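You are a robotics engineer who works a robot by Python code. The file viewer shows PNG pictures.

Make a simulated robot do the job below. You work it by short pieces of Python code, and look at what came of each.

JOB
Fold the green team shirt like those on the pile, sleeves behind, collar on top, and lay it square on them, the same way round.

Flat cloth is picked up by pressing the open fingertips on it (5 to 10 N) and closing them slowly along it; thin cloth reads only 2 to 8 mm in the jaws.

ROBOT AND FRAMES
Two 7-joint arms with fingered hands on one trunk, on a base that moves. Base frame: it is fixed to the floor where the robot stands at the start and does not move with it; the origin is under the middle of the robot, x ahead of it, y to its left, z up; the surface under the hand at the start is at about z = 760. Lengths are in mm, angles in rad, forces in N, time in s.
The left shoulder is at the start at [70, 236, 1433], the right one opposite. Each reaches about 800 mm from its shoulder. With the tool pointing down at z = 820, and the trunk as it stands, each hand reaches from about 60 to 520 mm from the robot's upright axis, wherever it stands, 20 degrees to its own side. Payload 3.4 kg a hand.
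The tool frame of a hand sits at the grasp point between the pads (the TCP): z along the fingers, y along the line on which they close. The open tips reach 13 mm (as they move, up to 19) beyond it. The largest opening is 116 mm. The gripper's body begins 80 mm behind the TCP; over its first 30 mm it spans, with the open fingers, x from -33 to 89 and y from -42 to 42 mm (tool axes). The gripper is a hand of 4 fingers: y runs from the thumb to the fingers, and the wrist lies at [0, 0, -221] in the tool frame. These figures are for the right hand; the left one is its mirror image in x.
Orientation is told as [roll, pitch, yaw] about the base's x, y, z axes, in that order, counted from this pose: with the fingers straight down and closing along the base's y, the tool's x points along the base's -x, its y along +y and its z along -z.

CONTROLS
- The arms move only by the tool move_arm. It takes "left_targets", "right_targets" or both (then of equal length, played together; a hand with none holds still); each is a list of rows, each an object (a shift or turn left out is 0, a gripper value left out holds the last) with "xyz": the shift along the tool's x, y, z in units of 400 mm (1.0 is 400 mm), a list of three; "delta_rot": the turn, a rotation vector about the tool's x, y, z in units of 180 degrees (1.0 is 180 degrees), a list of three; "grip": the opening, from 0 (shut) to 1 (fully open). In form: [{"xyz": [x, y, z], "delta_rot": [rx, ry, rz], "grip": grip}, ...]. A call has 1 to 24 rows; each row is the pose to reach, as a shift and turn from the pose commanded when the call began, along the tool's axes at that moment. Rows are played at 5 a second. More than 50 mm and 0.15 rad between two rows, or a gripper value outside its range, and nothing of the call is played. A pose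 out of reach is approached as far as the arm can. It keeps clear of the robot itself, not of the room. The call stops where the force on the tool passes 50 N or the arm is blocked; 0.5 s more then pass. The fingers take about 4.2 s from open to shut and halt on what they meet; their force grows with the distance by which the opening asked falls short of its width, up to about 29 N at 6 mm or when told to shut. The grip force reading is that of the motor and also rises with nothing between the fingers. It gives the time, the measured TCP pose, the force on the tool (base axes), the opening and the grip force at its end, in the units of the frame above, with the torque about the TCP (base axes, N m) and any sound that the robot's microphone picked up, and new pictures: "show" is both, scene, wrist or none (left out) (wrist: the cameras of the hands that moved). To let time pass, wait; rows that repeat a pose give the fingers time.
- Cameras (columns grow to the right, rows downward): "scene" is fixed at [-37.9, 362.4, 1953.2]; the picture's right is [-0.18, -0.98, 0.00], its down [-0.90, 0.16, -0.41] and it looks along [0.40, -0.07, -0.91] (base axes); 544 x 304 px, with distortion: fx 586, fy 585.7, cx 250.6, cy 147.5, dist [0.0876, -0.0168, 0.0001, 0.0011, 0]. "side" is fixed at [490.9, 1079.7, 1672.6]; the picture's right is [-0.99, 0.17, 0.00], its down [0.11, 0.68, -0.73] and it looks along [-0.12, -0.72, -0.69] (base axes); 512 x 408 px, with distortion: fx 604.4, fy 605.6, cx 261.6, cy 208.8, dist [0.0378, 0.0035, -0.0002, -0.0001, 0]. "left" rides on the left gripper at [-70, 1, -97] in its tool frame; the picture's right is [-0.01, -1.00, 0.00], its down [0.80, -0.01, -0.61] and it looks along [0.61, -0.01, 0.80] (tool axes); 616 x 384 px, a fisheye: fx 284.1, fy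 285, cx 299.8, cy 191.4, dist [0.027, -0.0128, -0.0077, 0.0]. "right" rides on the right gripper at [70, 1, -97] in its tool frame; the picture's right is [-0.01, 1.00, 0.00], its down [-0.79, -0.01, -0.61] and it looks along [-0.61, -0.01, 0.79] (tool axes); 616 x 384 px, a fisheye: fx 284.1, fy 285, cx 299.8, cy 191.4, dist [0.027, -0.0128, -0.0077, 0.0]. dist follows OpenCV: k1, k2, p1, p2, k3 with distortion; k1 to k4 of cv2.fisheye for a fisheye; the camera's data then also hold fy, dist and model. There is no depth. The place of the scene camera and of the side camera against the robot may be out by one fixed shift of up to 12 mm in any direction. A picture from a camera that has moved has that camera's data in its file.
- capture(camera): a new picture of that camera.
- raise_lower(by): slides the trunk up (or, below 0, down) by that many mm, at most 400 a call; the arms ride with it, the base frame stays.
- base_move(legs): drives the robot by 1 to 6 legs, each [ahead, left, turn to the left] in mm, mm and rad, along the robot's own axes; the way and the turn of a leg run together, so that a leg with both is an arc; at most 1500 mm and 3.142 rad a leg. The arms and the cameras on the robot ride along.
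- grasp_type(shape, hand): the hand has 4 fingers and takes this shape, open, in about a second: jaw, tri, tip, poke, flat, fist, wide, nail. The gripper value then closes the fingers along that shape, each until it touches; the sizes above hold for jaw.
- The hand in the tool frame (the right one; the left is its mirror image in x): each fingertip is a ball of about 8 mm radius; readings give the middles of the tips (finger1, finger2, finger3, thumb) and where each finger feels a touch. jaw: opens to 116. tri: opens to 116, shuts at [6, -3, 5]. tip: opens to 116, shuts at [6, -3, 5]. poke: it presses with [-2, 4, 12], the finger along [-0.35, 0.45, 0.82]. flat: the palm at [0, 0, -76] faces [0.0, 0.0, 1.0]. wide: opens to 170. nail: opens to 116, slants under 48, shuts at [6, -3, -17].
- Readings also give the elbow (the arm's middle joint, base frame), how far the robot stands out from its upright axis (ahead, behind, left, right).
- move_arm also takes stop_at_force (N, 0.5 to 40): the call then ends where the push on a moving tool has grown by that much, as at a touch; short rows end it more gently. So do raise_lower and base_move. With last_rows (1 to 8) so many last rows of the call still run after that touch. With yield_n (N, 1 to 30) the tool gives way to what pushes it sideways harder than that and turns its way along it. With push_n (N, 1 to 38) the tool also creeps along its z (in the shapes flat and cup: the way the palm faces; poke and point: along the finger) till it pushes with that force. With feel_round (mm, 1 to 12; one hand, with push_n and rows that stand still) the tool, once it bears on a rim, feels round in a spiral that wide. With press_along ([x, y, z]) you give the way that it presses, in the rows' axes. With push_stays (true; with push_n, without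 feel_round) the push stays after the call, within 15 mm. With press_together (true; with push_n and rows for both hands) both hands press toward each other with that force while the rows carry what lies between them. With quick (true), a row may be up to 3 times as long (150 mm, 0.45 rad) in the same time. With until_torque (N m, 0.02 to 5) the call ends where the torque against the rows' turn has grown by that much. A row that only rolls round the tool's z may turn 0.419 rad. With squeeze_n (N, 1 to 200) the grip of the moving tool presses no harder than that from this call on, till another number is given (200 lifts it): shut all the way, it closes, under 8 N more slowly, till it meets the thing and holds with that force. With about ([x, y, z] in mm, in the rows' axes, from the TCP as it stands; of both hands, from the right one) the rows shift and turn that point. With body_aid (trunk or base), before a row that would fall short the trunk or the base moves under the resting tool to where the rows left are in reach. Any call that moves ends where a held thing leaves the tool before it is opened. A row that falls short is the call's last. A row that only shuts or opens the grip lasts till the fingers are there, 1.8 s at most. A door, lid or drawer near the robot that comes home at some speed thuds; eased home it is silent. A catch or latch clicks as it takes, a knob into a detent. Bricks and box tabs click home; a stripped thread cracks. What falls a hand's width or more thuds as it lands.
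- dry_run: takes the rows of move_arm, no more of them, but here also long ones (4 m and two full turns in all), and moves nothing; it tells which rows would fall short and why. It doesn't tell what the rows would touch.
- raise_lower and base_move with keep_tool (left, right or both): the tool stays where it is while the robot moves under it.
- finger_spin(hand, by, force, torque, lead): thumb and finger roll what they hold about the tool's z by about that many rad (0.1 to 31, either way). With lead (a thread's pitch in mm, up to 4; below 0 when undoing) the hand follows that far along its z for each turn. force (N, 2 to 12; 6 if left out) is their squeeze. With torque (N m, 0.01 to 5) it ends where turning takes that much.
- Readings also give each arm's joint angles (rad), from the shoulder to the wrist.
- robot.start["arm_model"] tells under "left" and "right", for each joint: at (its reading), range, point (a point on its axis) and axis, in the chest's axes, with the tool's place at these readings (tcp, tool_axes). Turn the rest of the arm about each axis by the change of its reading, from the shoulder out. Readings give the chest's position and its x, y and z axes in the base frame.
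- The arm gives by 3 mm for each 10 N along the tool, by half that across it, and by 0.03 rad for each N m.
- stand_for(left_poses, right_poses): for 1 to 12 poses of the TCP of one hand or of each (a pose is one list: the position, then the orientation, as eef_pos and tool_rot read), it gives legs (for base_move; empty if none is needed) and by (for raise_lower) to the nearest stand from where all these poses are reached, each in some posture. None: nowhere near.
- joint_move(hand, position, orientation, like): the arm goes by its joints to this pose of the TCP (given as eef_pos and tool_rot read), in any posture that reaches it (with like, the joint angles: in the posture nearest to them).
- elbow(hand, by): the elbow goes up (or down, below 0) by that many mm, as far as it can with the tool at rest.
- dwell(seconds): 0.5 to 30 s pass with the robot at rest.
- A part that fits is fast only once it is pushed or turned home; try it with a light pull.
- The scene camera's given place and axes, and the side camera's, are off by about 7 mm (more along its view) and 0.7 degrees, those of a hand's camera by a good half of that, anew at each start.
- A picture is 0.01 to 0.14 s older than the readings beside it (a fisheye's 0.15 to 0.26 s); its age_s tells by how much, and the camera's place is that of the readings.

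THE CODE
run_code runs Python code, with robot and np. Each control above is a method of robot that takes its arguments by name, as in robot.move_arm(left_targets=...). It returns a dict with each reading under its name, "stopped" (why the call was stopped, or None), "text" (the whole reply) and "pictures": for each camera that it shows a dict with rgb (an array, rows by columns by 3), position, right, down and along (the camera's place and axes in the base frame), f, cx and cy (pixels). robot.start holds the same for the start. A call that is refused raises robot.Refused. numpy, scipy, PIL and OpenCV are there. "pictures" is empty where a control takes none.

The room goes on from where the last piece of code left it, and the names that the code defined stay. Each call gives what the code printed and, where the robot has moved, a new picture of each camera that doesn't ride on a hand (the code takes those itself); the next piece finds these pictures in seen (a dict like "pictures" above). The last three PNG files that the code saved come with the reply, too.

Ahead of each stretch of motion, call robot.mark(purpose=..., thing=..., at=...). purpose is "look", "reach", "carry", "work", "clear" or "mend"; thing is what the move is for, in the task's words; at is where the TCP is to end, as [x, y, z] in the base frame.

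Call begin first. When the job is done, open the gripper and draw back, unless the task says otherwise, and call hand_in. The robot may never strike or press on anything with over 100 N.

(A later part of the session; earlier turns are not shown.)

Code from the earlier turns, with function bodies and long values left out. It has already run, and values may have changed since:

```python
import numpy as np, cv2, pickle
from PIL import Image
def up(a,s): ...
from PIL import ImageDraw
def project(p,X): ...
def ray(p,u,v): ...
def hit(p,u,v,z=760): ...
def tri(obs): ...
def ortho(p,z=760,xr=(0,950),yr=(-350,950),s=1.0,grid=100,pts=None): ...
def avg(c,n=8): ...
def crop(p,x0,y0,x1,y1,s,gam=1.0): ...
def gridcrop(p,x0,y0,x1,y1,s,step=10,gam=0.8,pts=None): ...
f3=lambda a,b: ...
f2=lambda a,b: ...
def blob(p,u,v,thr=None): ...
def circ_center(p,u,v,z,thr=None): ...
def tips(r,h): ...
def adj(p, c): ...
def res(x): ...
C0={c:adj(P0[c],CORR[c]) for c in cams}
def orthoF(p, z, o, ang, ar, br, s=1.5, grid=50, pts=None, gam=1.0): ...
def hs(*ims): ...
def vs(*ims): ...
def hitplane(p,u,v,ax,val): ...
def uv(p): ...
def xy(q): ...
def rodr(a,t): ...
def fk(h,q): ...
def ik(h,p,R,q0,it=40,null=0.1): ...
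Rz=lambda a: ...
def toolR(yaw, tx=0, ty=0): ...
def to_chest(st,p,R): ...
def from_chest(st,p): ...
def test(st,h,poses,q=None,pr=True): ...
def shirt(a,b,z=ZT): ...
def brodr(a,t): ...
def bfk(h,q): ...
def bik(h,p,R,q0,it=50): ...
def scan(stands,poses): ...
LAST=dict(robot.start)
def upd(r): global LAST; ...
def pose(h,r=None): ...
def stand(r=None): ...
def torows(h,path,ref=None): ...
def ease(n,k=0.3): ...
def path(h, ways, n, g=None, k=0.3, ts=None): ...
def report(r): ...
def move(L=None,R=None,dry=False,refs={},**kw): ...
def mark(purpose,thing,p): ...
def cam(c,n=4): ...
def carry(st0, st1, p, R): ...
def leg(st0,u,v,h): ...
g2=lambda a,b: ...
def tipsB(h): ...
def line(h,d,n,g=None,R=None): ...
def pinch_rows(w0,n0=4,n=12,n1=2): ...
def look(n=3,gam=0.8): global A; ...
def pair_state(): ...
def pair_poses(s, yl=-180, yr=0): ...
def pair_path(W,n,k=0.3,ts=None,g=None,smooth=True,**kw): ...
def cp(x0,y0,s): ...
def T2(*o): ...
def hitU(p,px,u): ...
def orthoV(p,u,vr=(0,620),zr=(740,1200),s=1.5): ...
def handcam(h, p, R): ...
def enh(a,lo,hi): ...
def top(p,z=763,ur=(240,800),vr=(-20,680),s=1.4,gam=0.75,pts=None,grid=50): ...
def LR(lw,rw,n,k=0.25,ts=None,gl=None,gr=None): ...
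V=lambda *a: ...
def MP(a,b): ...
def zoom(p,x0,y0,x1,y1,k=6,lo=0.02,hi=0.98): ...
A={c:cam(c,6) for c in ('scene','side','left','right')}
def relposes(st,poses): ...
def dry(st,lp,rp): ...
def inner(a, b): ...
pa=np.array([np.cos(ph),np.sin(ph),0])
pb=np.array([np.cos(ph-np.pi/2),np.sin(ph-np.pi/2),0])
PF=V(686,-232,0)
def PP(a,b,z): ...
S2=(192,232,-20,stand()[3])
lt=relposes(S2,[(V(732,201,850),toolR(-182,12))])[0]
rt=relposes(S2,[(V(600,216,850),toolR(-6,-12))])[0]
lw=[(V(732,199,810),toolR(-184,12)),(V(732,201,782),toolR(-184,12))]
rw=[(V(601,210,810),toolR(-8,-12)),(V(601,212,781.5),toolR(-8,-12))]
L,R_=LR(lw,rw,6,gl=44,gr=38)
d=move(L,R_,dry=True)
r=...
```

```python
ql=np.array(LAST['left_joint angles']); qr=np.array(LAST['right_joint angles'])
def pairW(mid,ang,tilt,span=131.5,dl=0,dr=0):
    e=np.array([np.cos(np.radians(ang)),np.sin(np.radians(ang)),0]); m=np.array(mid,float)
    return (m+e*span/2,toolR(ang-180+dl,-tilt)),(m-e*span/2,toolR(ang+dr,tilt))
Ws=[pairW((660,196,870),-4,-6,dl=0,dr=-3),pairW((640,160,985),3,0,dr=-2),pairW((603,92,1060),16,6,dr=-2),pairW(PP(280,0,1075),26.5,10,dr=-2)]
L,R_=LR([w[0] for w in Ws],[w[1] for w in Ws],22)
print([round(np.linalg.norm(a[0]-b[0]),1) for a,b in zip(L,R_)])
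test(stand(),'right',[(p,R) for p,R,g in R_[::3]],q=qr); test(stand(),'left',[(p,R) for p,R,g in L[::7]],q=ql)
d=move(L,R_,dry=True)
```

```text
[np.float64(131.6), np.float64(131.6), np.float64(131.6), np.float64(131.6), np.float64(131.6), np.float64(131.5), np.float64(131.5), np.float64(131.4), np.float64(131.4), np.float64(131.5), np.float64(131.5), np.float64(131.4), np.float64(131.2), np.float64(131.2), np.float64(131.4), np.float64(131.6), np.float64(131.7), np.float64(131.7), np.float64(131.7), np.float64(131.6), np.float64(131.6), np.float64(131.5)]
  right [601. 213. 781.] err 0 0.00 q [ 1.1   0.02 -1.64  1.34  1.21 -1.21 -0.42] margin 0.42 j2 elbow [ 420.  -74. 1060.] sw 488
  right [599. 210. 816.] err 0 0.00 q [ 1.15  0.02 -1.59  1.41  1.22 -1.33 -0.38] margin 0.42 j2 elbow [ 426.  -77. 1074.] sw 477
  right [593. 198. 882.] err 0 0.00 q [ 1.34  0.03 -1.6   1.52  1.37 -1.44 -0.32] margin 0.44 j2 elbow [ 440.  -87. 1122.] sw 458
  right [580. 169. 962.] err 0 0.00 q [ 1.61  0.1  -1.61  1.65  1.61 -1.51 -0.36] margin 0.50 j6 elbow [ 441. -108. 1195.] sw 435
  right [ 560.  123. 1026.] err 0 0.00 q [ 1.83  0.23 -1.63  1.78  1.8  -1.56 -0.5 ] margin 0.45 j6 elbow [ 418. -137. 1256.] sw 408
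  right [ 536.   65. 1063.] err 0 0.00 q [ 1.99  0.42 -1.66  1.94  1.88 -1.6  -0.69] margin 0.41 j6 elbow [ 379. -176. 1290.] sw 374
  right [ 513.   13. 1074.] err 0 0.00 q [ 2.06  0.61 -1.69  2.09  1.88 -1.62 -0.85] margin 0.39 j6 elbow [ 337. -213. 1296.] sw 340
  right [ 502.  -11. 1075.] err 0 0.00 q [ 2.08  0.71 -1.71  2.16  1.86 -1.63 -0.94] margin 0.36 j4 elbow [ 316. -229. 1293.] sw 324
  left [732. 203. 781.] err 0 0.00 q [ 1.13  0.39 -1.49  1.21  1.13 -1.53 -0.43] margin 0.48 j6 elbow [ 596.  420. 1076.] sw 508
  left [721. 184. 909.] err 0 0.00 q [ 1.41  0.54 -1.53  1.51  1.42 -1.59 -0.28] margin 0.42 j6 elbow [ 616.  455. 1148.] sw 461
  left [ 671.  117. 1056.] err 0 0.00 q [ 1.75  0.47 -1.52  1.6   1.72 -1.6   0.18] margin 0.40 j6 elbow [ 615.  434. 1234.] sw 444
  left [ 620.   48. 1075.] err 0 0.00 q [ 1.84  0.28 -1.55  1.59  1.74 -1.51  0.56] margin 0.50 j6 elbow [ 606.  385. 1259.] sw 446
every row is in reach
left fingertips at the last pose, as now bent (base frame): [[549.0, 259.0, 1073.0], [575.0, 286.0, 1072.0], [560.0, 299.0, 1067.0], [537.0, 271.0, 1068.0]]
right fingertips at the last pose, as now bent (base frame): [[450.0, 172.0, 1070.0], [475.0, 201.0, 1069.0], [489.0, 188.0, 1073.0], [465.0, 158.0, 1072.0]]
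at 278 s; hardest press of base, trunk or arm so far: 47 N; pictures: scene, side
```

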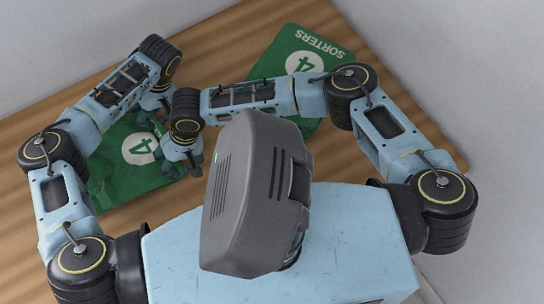

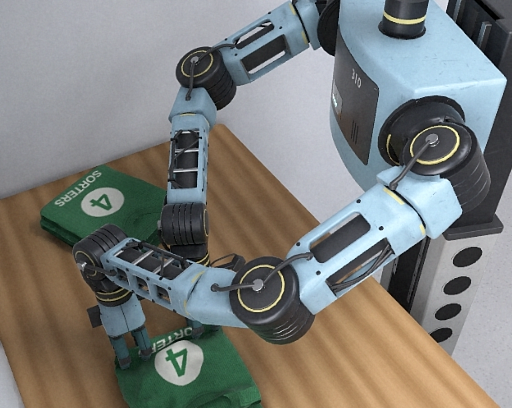

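```python
mark('carry','green team shirt',PP(280,0,1075))
r=move(L,R_)
if not r['stopped']:
    look(3)
```

```text
t 283.3 stopped None stand [ 193.5  233.5  -20.1 1185.3]
  left [ 619.7   49.3 1072.2] rpy [  10.1   -0.2 -153.5] F [-0.1  0.1 -0.1] w 14.4 gf 29.0 elb [ 609.  374. 1191.] q [ 1.56  0.24 -1.23  1.59  1.46 -1.76  0.56]
  right [ 502.7   -9.5 1073.3] rpy [-10.2   0.5  24.3] F [0.3 0.2 0.1] w 13.7 gf 28.8 elb [ 331. -231. 1252.] q [ 1.86  0.7  -1.48  2.14  1.76 -1.79 -0.89]
at 288 s; hardest press of base, trunk or arm so far: 47 N; pictures: scene, side, a.png, b.png
```

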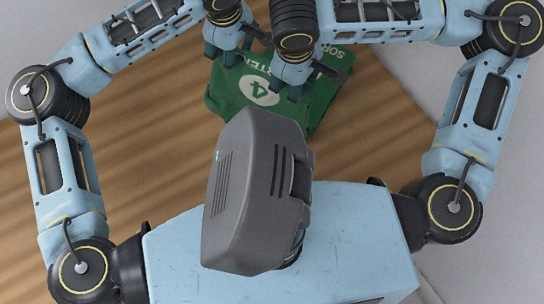

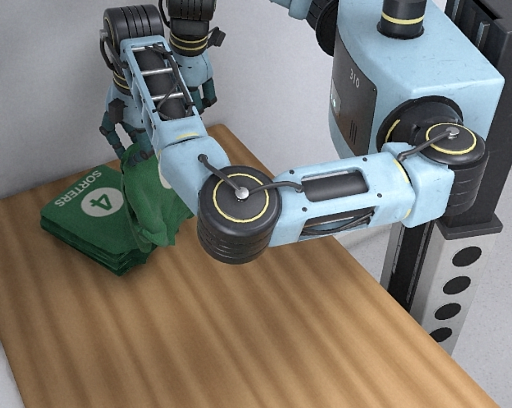

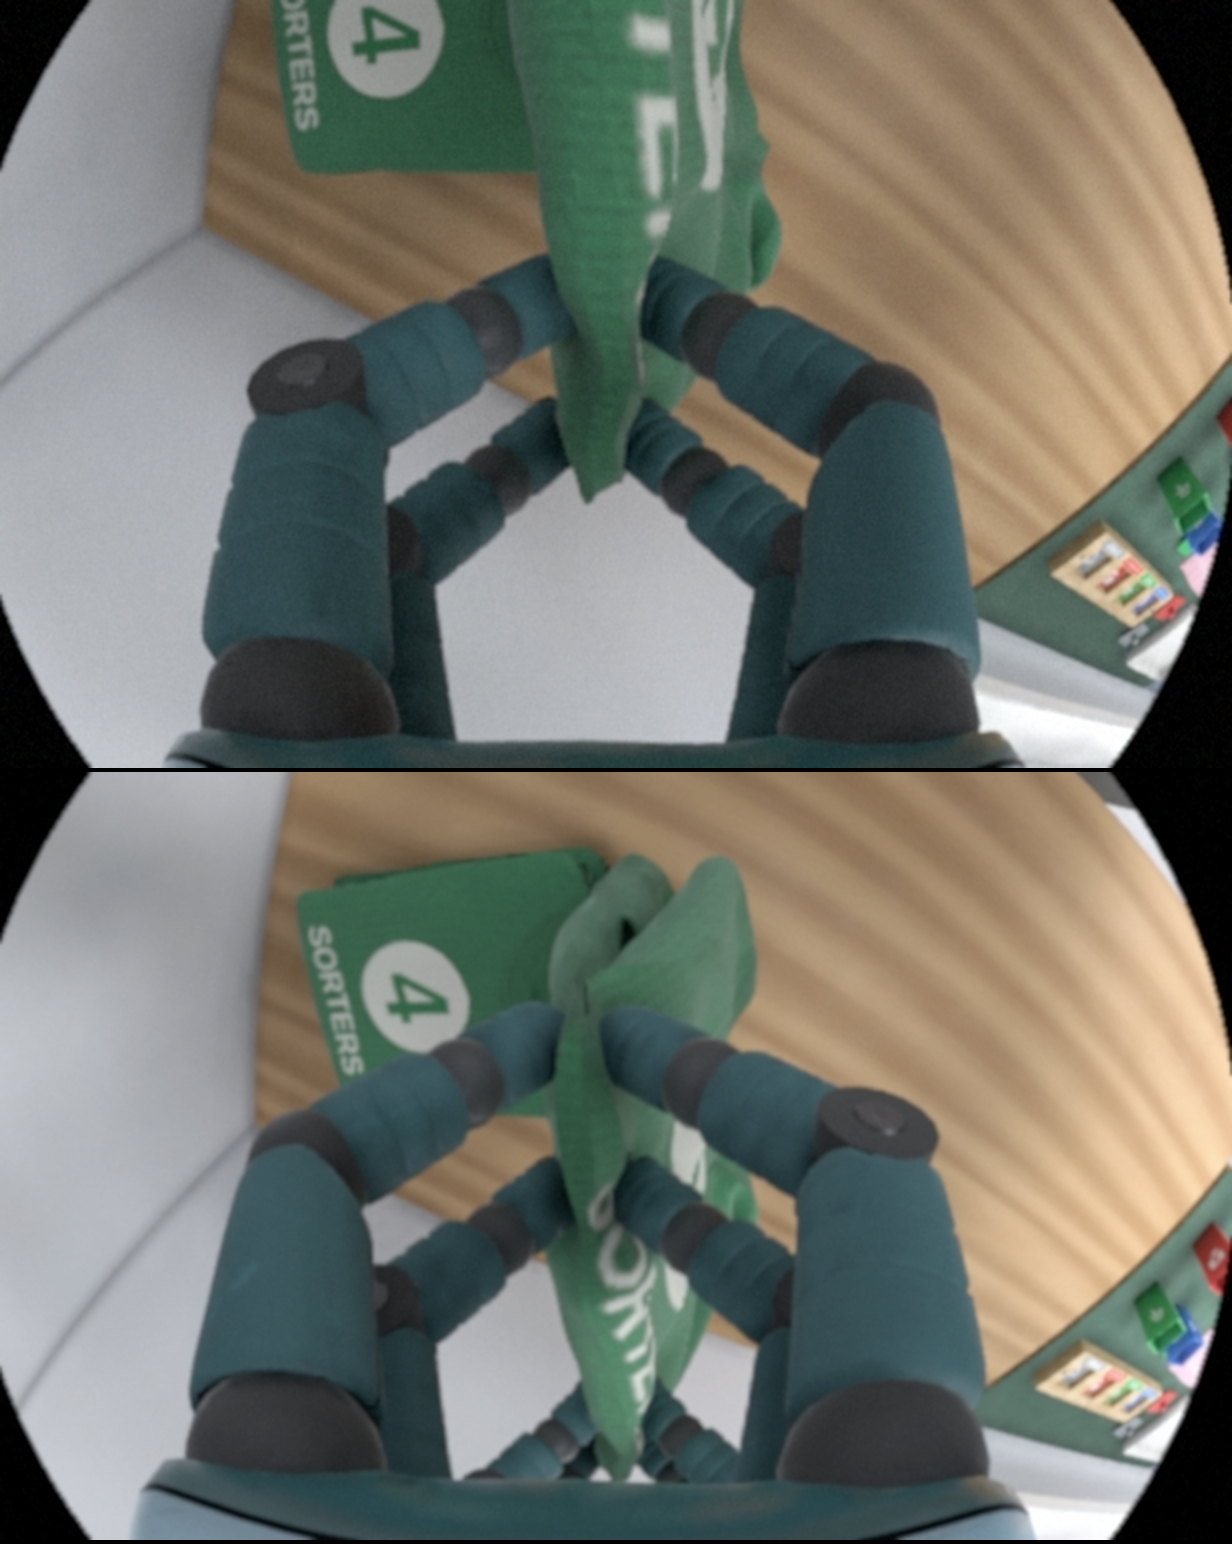

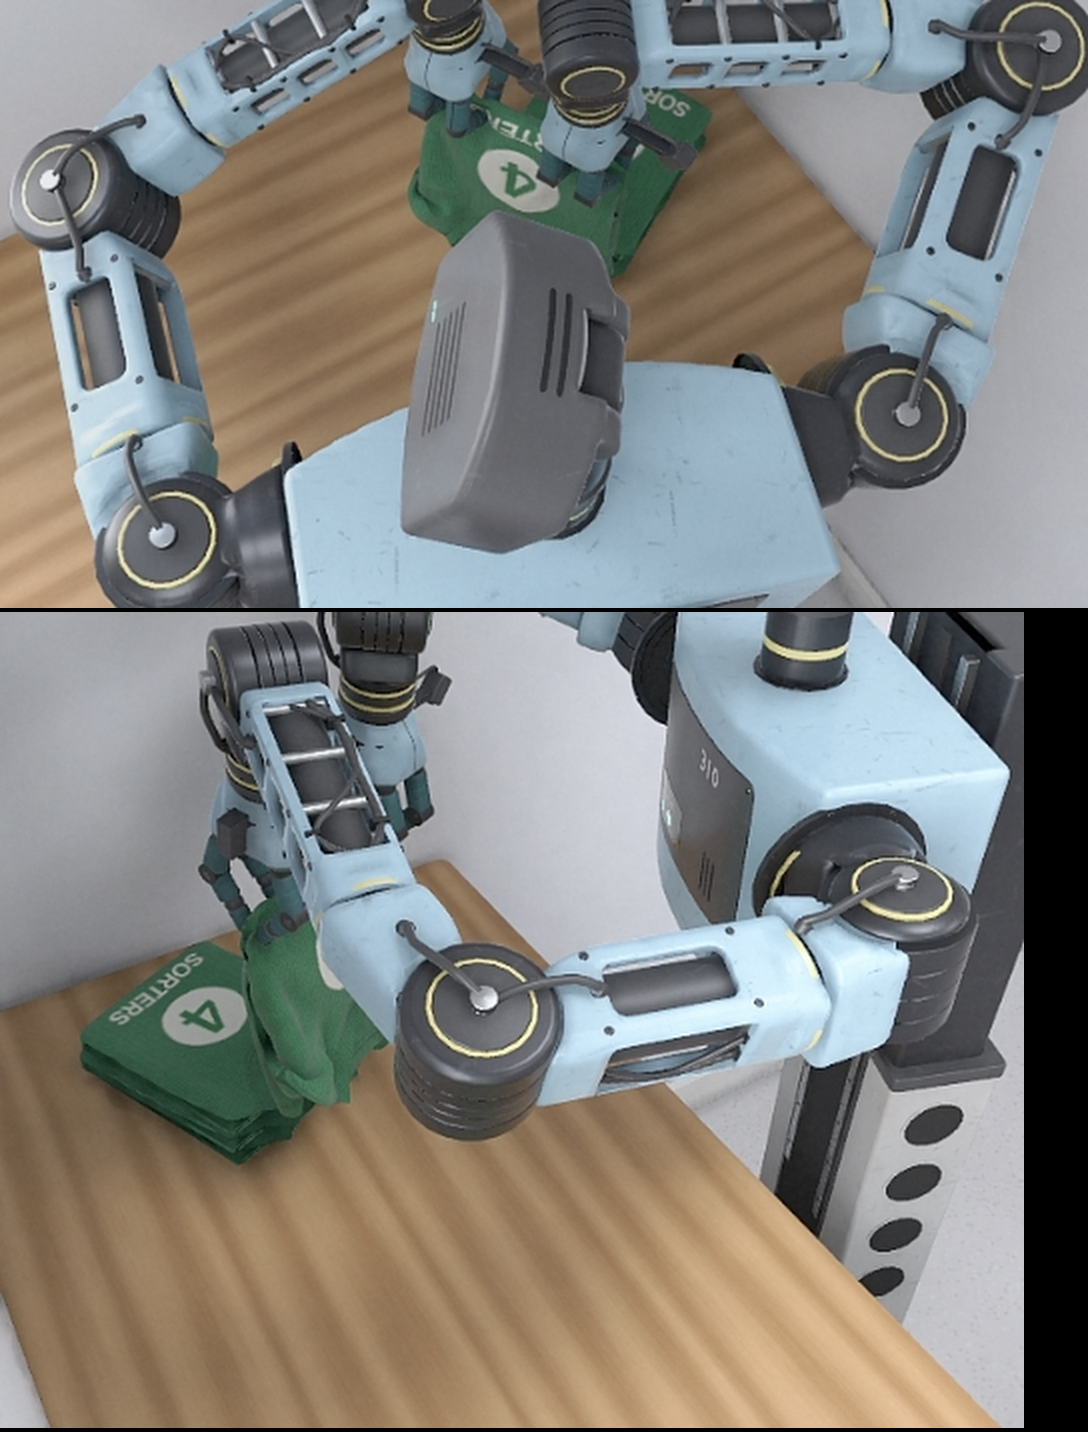

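```python
mark('carry','green team shirt',PP(280,0,1073))
lg=leg(stand(),200,168,-45); print(lg)
r=robot.base_move(legs=[lg],keep_tool='both'); upd(r); report(r)
look(3)
```

```text
[41.06398328799271, -52.150974314829334, -0.43542572795869583]
t 291.8 stopped None stand [ 200.7  168.3  -45.3 1185. ]
  left [ 619.8   48.7 1072.5] rpy [  10.1   -0.4 -153.8] F [-0.1 -0.1  0.5] w 14.1 gf 28.8 elb [ 682.  355. 1178.] q [ 1.4   1.14 -1.    2.29  1.67 -1.81  0.81]
  right [ 503.    -9.3 1073.7] rpy [-10.1   0.3  24.2] F [-0.3 -0.4 -0.6] w 13.7 gf 28.7 elb [ 290. -206. 1269.] q [ 1.87 -0.03 -1.47  1.7   1.73 -1.71 -1.04]
at 292 s; hardest press of base, trunk or arm so far: 47 N; pictures: scene, side, a.png, b.png
```

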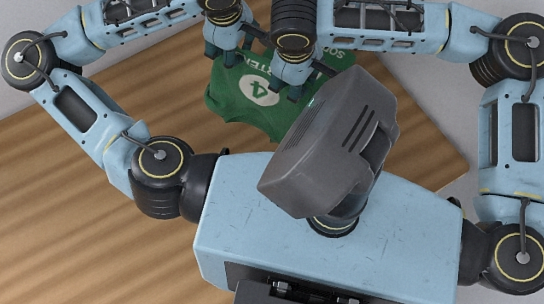

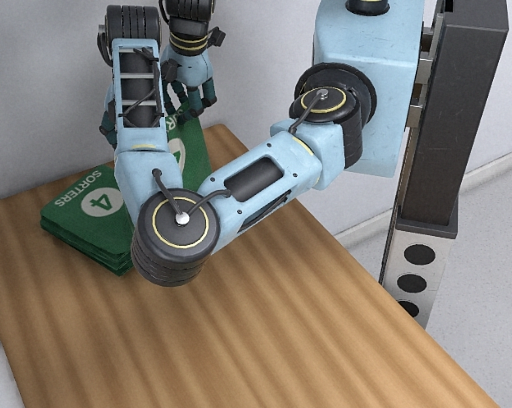

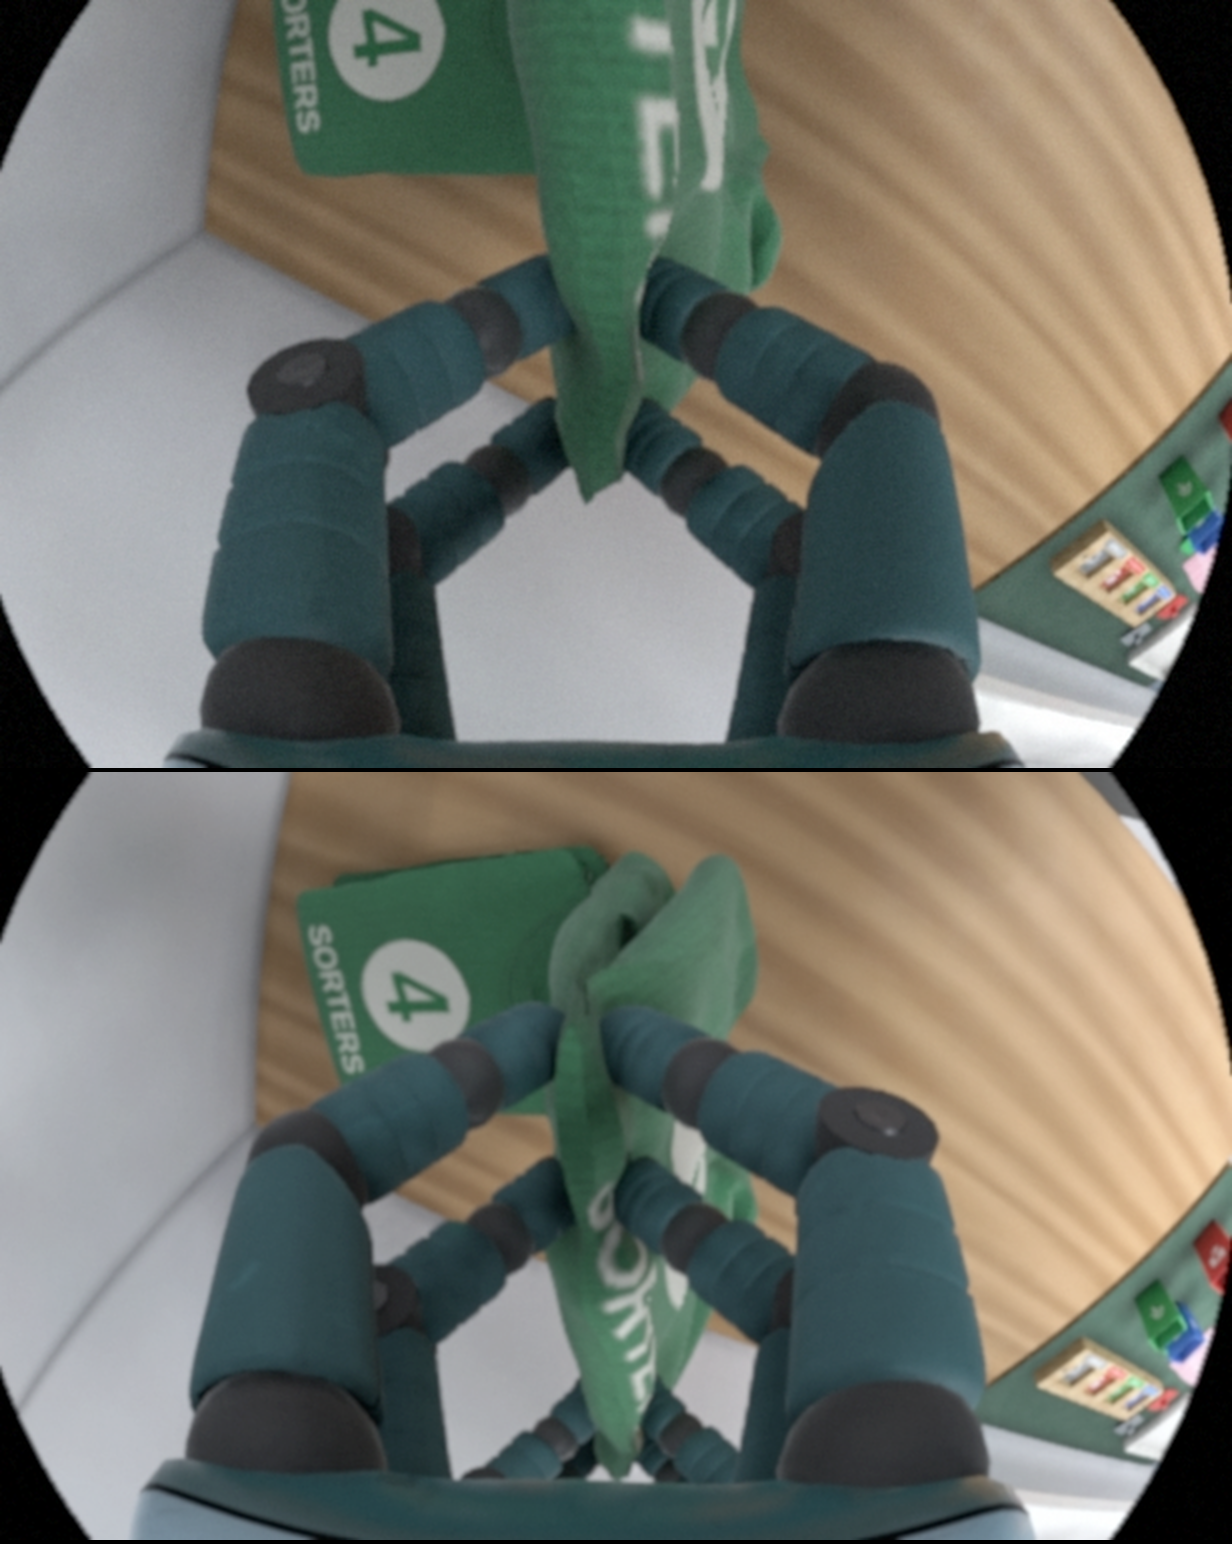

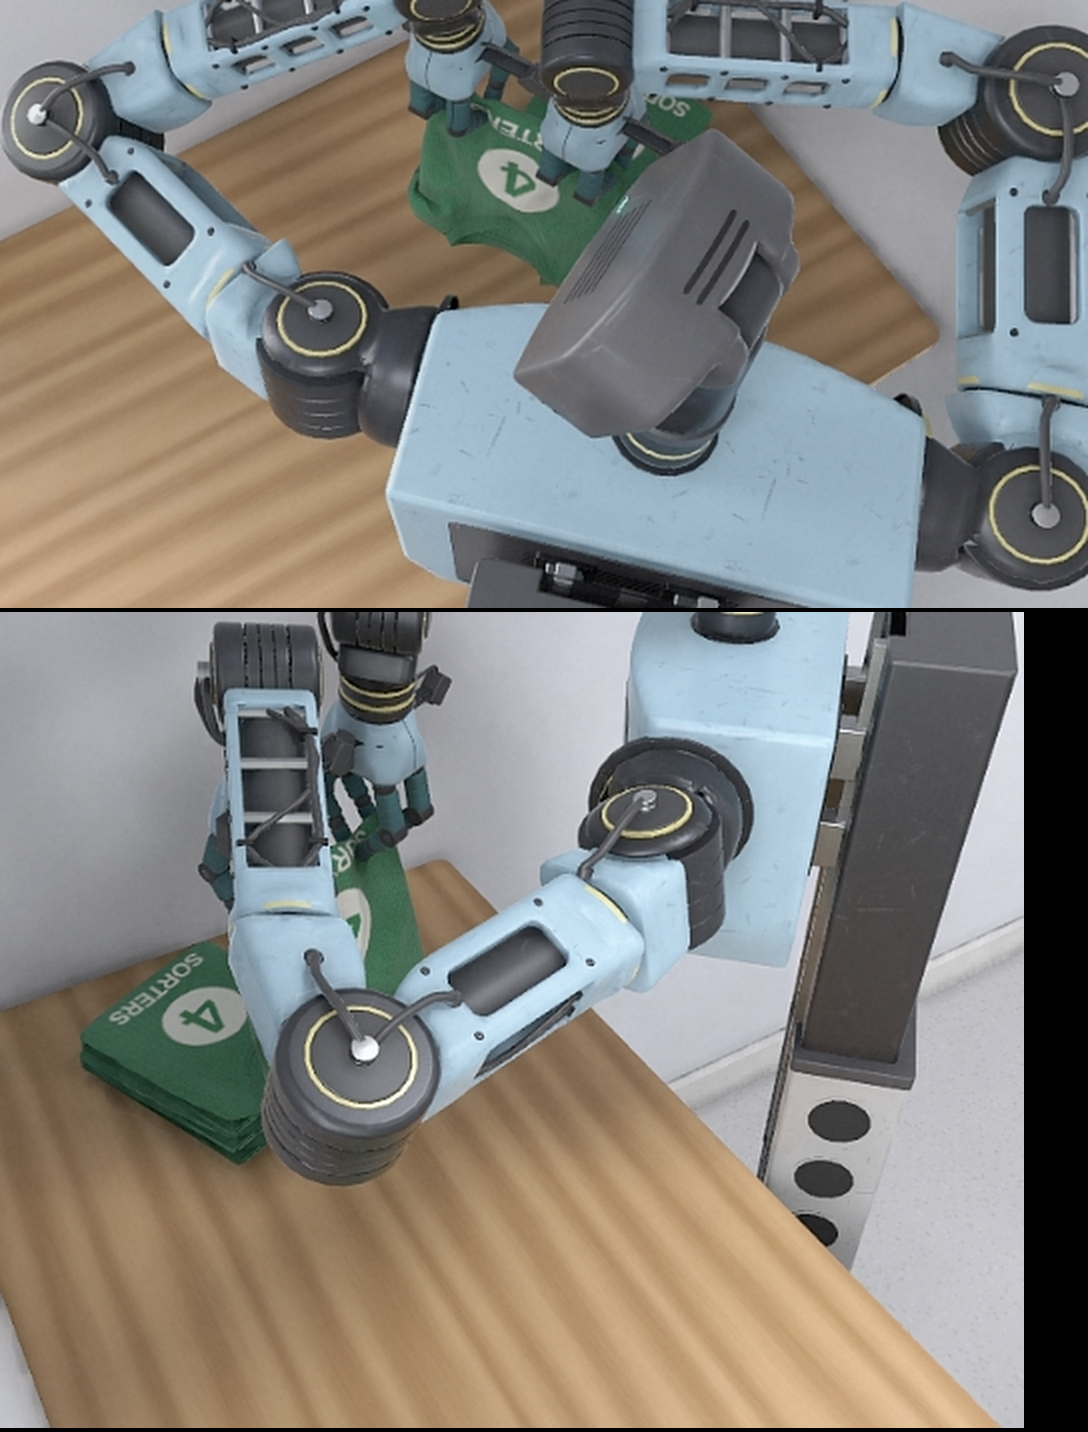

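```python
A={c:cam(c,6) for c in ('scene','side','left','right')}
def toP(X):  # base xyz -> pile a,b,z
    u_=uv(X) if len(np.atleast_1d(uv(X)))==3 else np.r_[uv(X),X[2]]
    d=np.array(u_)-PF; return np.array([d@pa,d@pb,u_[2]])
x=T2((A['scene'],226.5,122.5),(A['side'],174,245.5)); print('T2',x)
print(uv(np.array([100.,0,5])), xy(np.array([100.,0,5])) if True else '')
def orthoP(p,z,ar=(-60,330),br=(-150,150),s=2.4,gam=0.7,grid=20,pts=None):
    a_=np.arange(ar[1],ar[0],-1/s); b_=np.arange(br[1],br[0],-1/s)
    Bm,Am=np.meshgrid(b_,a_,indexing='ij')
    U=PF[None,None,:]+Am[...,None]*pa+Bm[...,None]*pb; U[...,2]=z
    c_,s_=np.cos(np.radians(22)),np.sin(np.radians(22))
    X=np.stack([c_*U[...,0]-s_*U[...,1],s_*U[...,0]+c_*U[...,1],U[...,2]],-1)
    px=np.array(project(p,X.reshape(-1,3))).reshape(Am.shape+(2,)).astype(np.float32)
    im=cv2.remap(np.asarray(p['rgb']).astype(np.float32),px[...,0],px[...,1],cv2.INTER_CUBIC,borderValue=0)
    im=Image.fromarray((np.clip(im/255,0,1)**gam*255).astype(np.uint8)); dr=ImageDraw.Draw(im,'RGBA')
    for a0 in range(int(np.ceil(ar[0]/grid)*grid),ar[1],grid):
        x0=(ar[1]-a0)*s; dr.line([x0,0,x0,im.size[1]],fill=(255,255,0,70)); dr.text((x0+2,2),str(a0),fill=(255,255,0))
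    for b0 in range(int(np.ceil(br[0]/grid)*grid),br[1],grid):
        y0=(br[1]-b0)*s; dr.line([0,y0,im.size[0],y0],fill=(255,255,0,70)); dr.text((2,y0+2),str(b0),fill=(255,255,0))
    for q_ in (pts or []):
        x0,y0=(ar[1]-q_[0])*s,(br[1]-q_[1])*s; dr.ellipse([x0-3,y0-3,x0+3,y0+3],fill=(255,0,0))
    return im
print(type(C0),C0.keys())
vs(hs(orthoP(C0['scene'],813,s=2.2),orthoP(C0['side'],813,s=2.2)),hs(orthoP(A['left'],813,s=2.2),orthoP(A['right'],813,s=2.2))).save('a.png')
```

```text
T2 (array([589.,  91., 869.]), array([0.3, 0.3]))
[ 92.718 -37.461   5.   ] [92.718 37.461  5.   ]
<class 'dict'> dict_keys(['scene', 'side', 'left', 'right'])
at 292 s; hardest press of base, trunk or arm so far: 47 N; pictures: a.png
```

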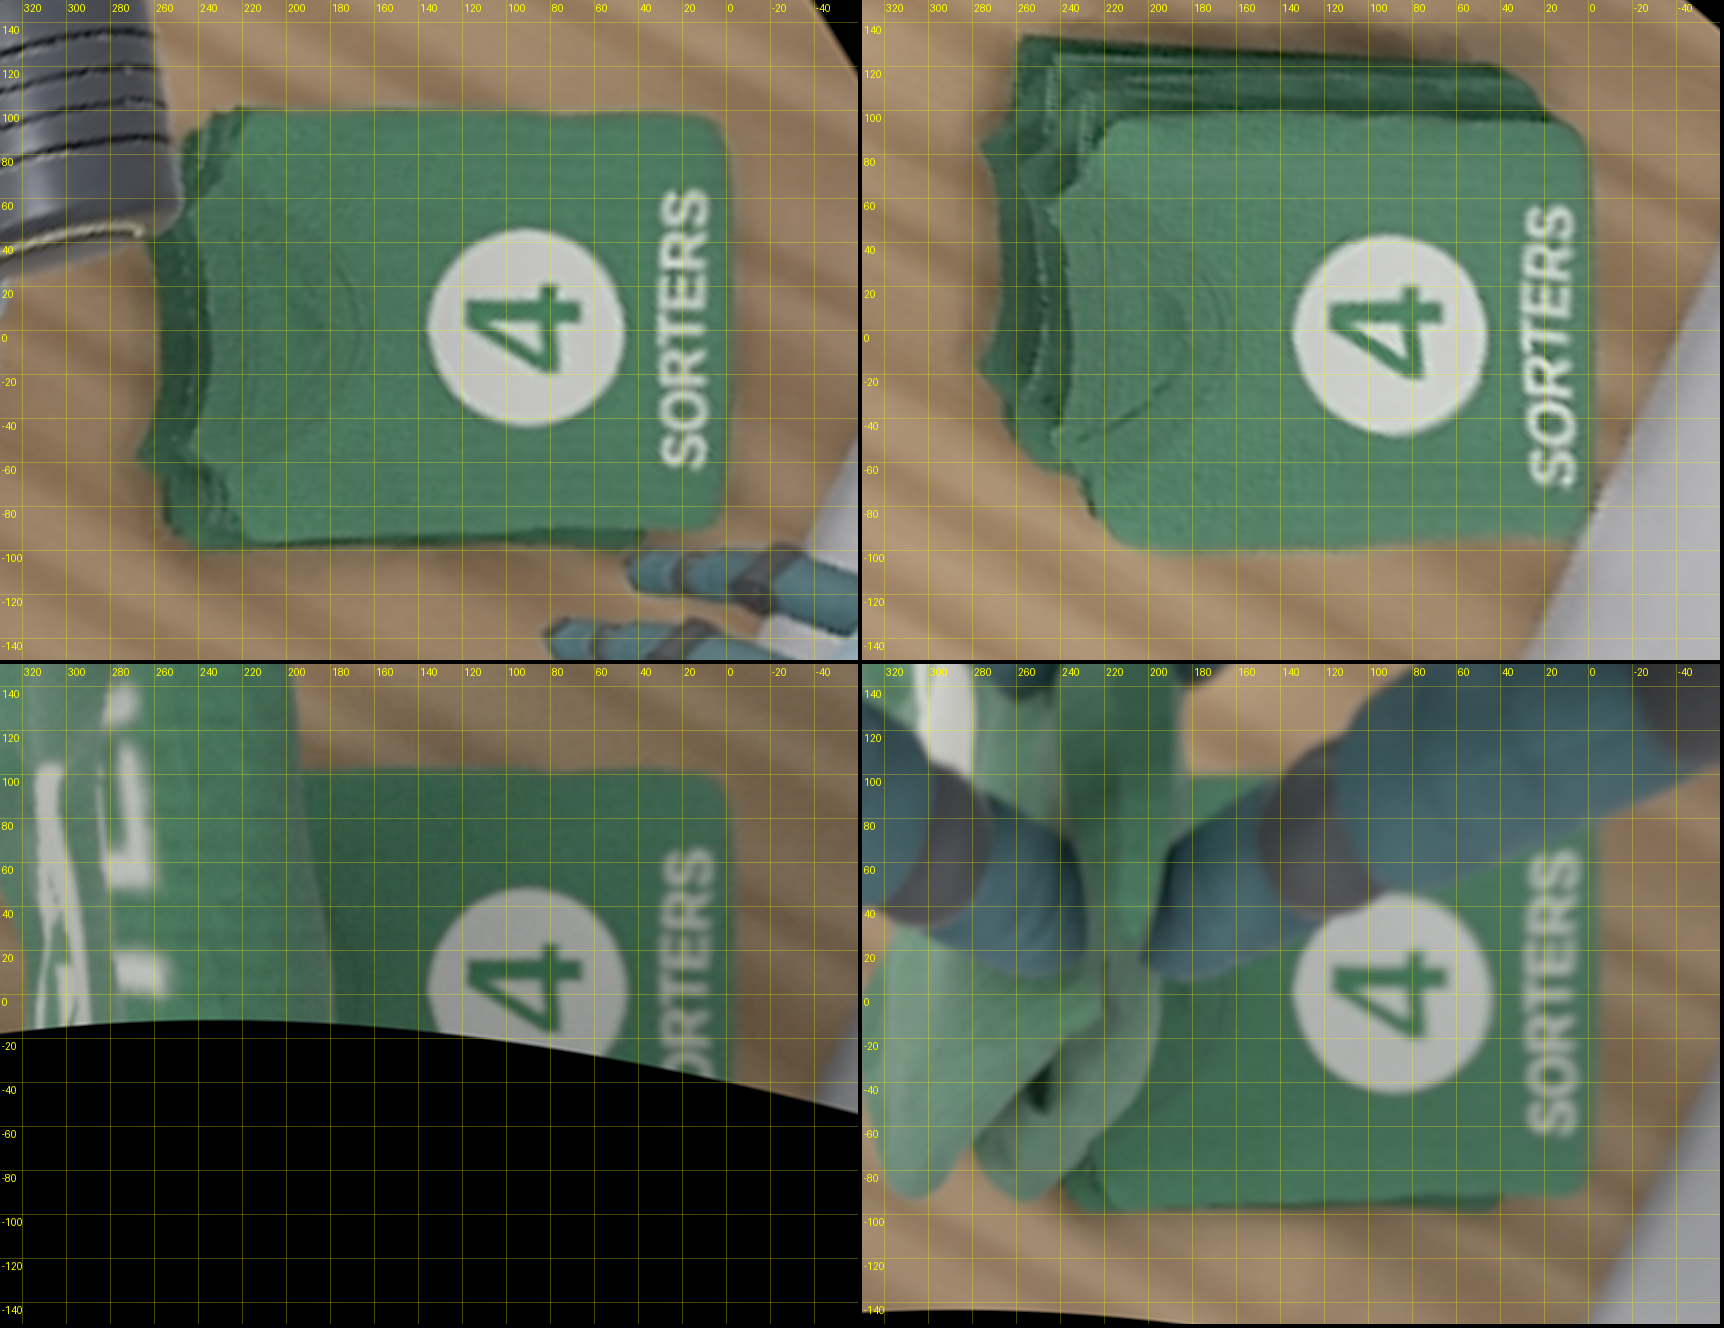

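```python
def rayP(p,u_,v_,zs):
    for z_ in zs:
        X=hit(p,u_,v_,z_); print('  z',z_,toP(np.array(X)).round())
for nm,(u_,v_) in {'hem far corner':(147,251),'hem far edge':(137,245),'far shoulder':(150,243)}.items():
    print(nm); rayP(A['side'],u_,v_,(820,840,860,880))
for nm,(u_,v_) in {'hem near':(315,41),'collar near':(358,42)}.items():
    print(nm); rayP(A['right'],u_,v_,(820,840,860,880,920))
print('tip1 scene'); rayP(A['scene'],274,142.5,(850,860,870,880))
hs(zoom(A['right'],250,20,400,200,5),zoom(A['scene'],195,40,320,160,7)).save('a.png')
```

```text
hem far corner
  z 820 [265.  62. 820.]
  z 840 [279.  75. 840.]
  z 860 [293.  88. 860.]
  z 880 [307. 101. 880.]
hem far edge
  z 820 [239.  60. 820.]
  z 840 [253.  73. 840.]
  z 860 [268.  86. 860.]
  z 880 [283.  99. 880.]
far shoulder
  z 820 [256.  43. 820.]
  z 840 [271.  56. 840.]
  z 860 [285.  70. 860.]
  z 880 [299.  83. 880.]
hem near
  z 820 [255. -93. 820.]
  z 840 [257. -96. 840.]
  z 860 [260. -98. 860.]
  z 880 [ 263. -100.  880.]
  z 920 [ 268. -105.  920.]
collar near
  z 820 [305. -92. 820.]
  z 840 [305. -95. 840.]
  z 860 [305. -97. 860.]
  z 880 [305. -99. 880.]
  z 920 [ 305. -104.  920.]
tip1 scene
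  z 850 [311. -47. 850.]
  z 860 [315. -49. 860.]
  z 870 [320. -51. 870.]
  z 880 [324. -53. 880.]
at 292 s; hardest press of base, trunk or arm so far: 47 N; pictures: a.png
```

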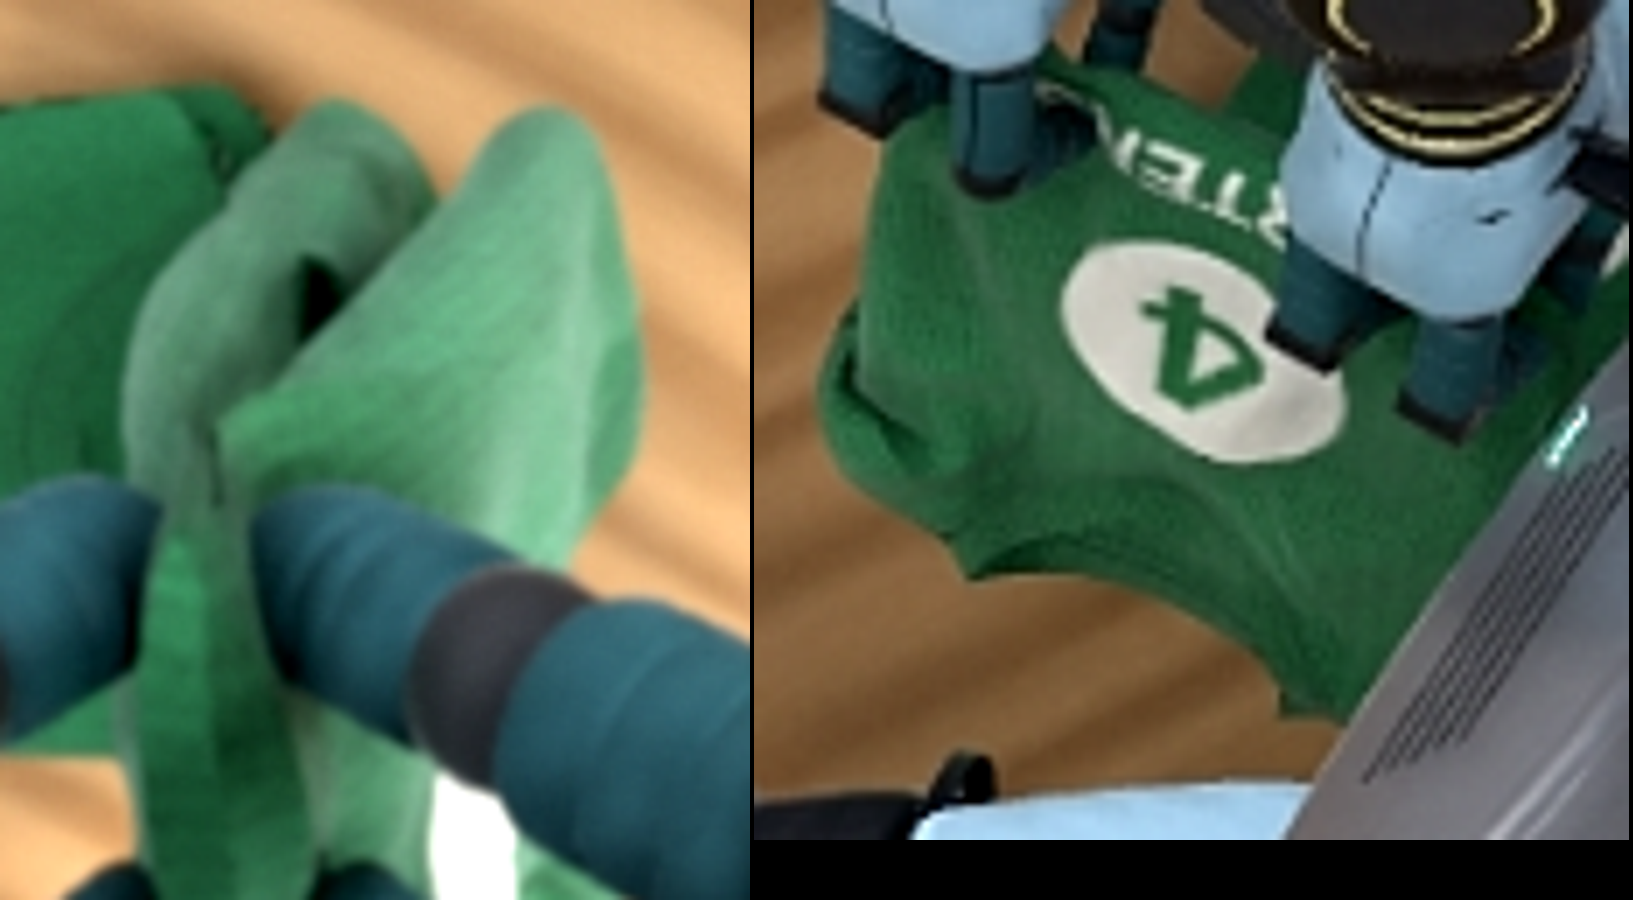

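```python
ql=np.array(LAST['left_joint angles']); qr=np.array(LAST['right_joint angles'])
def PW(a,z,tilt,b=2,ang=26.5): return pairW(PP(a,b,z),ang,tilt,dr=-2)
W1=[PW(276,1034,10),PW(250,1019,10),PW(196,1015,10),PW(137,981,12)]
W2=[PW(92,941,13),PW(44,883,14),PW(25,850,14)]
L,R_=LR([w[0] for w in W1],[w[1] for w in W1],14)
for a,b in zip(L,R_):
    m=(a[0]+b[0])/2-PF; print(round(m@pa),round(m@pb),round(m[2]),round(np.linalg.norm(a[0]-b[0]),1))
test(stand(),'right',[w[1] for w in W1+W2],q=qr); test(stand(),'left',[w[0] for w in W1+W2],q=ql)
print(dry(stand(),[w[0] for w in W1+W2],[w[1] for w in W1+W2]))
d=move(L,R_,dry=True)
```

```text
281 1 1068 130.4
280 1 1058 130.5
279 1 1046 130.9
276 2 1035 131.4
271 2 1028 131.7
262 2 1022 131.6
250 2 1019 131.5
234 2 1018 131.5
214 2 1017 131.5
193 2 1015 131.5
173 2 1007 131.5
155 2 995 131.5
143 2 986 131.5
137 2 981 131.5
  right [ 506.  -13. 1034.] err 0 0.00 q [ 1.93 -0.03 -1.63  1.74  1.76 -1.54 -1.04] margin 0.38 j2 elbow [ 291. -208. 1279.] sw 416
  right [ 517.  -37. 1019.] err 0 0.00 q [ 1.9   0.   -1.68  1.71  1.73 -1.5  -1.11] margin 0.41 j2 elbow [ 287. -216. 1272.] sw 422
  right [ 541.  -85. 1015.] err 0 0.00 q [ 1.86  0.06 -1.7   1.61  1.69 -1.51 -1.26] margin 0.46 j2 elbow [ 281. -230. 1259.] sw 443
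  right [ 568. -138.  981.] err 0 0.00 q [ 1.75  0.08 -1.73  1.48  1.55 -1.48 -1.39] margin 0.48 j2 elbow [ 281. -239. 1229.] sw 466
  right [ 588. -178.  941.] err 0 0.00 q [ 1.61  0.07 -1.72  1.33  1.42 -1.45 -1.51] margin 0.48 j2 elbow [ 284. -240. 1193.] sw 490
  right [ 609. -221.  883.] err 0 0.00 q [ 1.44  0.03 -1.68  1.09  1.26 -1.39 -1.67] margin 0.43 j2 elbow [ 291. -229. 1146.] sw 523
  right [ 618. -238.  850.] err 0 0.00 q [ 1.33 -0.02 -1.61  0.93  1.16 -1.35 -1.77] margin 0.38 j2 elbow [ 297. -214. 1121.] sw 542
  left [ 623.   45. 1034.] err 0 0.00 q [ 1.5   1.21 -1.25  2.33  1.61 -1.65  0.8 ] margin 0.18 j4 elbow [ 682.  368. 1187.] sw 282
  left [ 635.   22. 1019.] err 0 0.00 q [ 1.58  1.15 -1.4   2.24  1.56 -1.58  0.78] margin 0.27 j4 elbow [ 687.  350. 1192.] sw 303
  left [ 659.  -26. 1015.] err 0 0.00 q [ 1.64  0.99 -1.5   2.03  1.55 -1.54  0.73] margin 0.47 j6 elbow [ 695.  307. 1200.] sw 354
  left [686. -79. 981.] err 0 0.00 q [ 1.58  0.84 -1.54  1.81  1.46 -1.44  0.66] margin 0.57 j6 elbow [ 696.  265. 1188.] sw 402
  left [ 706. -119.  941.] err 0 0.00 q [ 1.48  0.71 -1.54  1.6   1.38 -1.36  0.6 ] margin 0.65 j6 elbow [ 691.  230. 1166.] sw 443
  left [ 727. -162.  883.] err 0 0.00 q [ 1.34  0.53 -1.5   1.31  1.28 -1.26  0.48] margin 0.75 j6 elbow [ 674.  187. 1132.] sw 494
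  left [ 735. -179.  850.] err 0 0.00 q [ 1.26  0.43 -1.45  1.13  1.23 -1.22  0.4 ] margin 0.79 j6 elbow [ 659.  165. 1110.] sw 519
every row is in reach
every row is in reach
left fingertips at the last pose, as now bent (base frame): [[658.0, 163.0, 982.0], [685.0, 190.0, 980.0], [671.0, 202.0, 976.0], [645.0, 175.0, 977.0]]
right fingertips at the last pose, as now bent (base frame): [[559.0, 74.0, 977.0], [584.0, 103.0, 977.0], [598.0, 90.0, 980.0], [573.0, 61.0, 980.0]]
at 292 s; hardest press of base, trunk or arm so far: 47 N; pictures: scene, side
```

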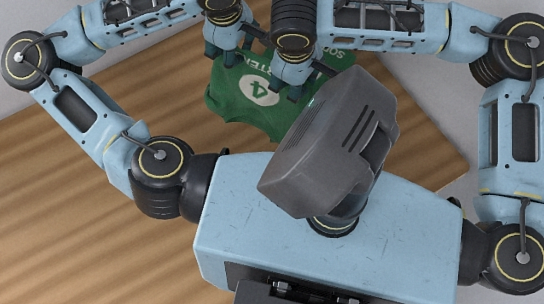

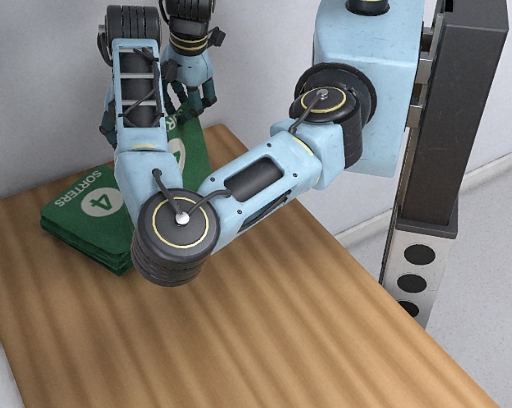

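```python
W1=[PW(285,1036,10),PW(258,1019,10),PW(196,1015,10),PW(137,981,12)]
L,R_=LR([w[0] for w in W1],[w[1] for w in W1],15)
d=move(L,R_,dry=True)
if 'every row is in reach' in d['text']:
    mark('carry','green team shirt',PP(25,2,850))
    r=move(L,R_)
    look(3)
    vs(hs(orthoP(A['scene'],818,s=2.2),orthoP(A['side'],818,s=2.2)),hs(orthoP(A['left'],818,s=2.2),orthoP(A['right'],818,s=2.2))).save('c.png')
```

```text
every row is in reach
left fingertips at the last pose, as now bent (base frame): [[658.0, 163.0, 982.0], [685.0, 190.0, 980.0], [671.0, 202.0, 976.0], [645.0, 175.0, 977.0]]
right fingertips at the last pose, as now bent (base frame): [[559.0, 74.0, 977.0], [584.0, 103.0, 977.0], [598.0, 90.0, 980.0], [573.0, 61.0, 980.0]]
t 296.5 stopped None stand [ 200.7  168.4  -45.3 1185.9]
  left [684.2 -80.8 981. ] rpy [  11.9    0.1 -153.3] F [ 0.3  0.1 -0.3] w 14.1 gf 29.3 elb [ 685.  259. 1136.] q [ 1.29  0.77 -1.18  1.8   1.28 -1.63  0.63]
  right [ 566.9 -139.2  980.8] rpy [-12.    0.   24.6] F [-0.3 -0.4  0. ] w 13.7 gf 29.7 elb [ 277. -239. 1218.] q [ 1.7   0.09 -1.67  1.48  1.49 -1.53 -1.4 ]
at 297 s; hardest press of base, trunk or arm so far: 47 N; pictures: scene, side, a.png, b.png, c.png
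```

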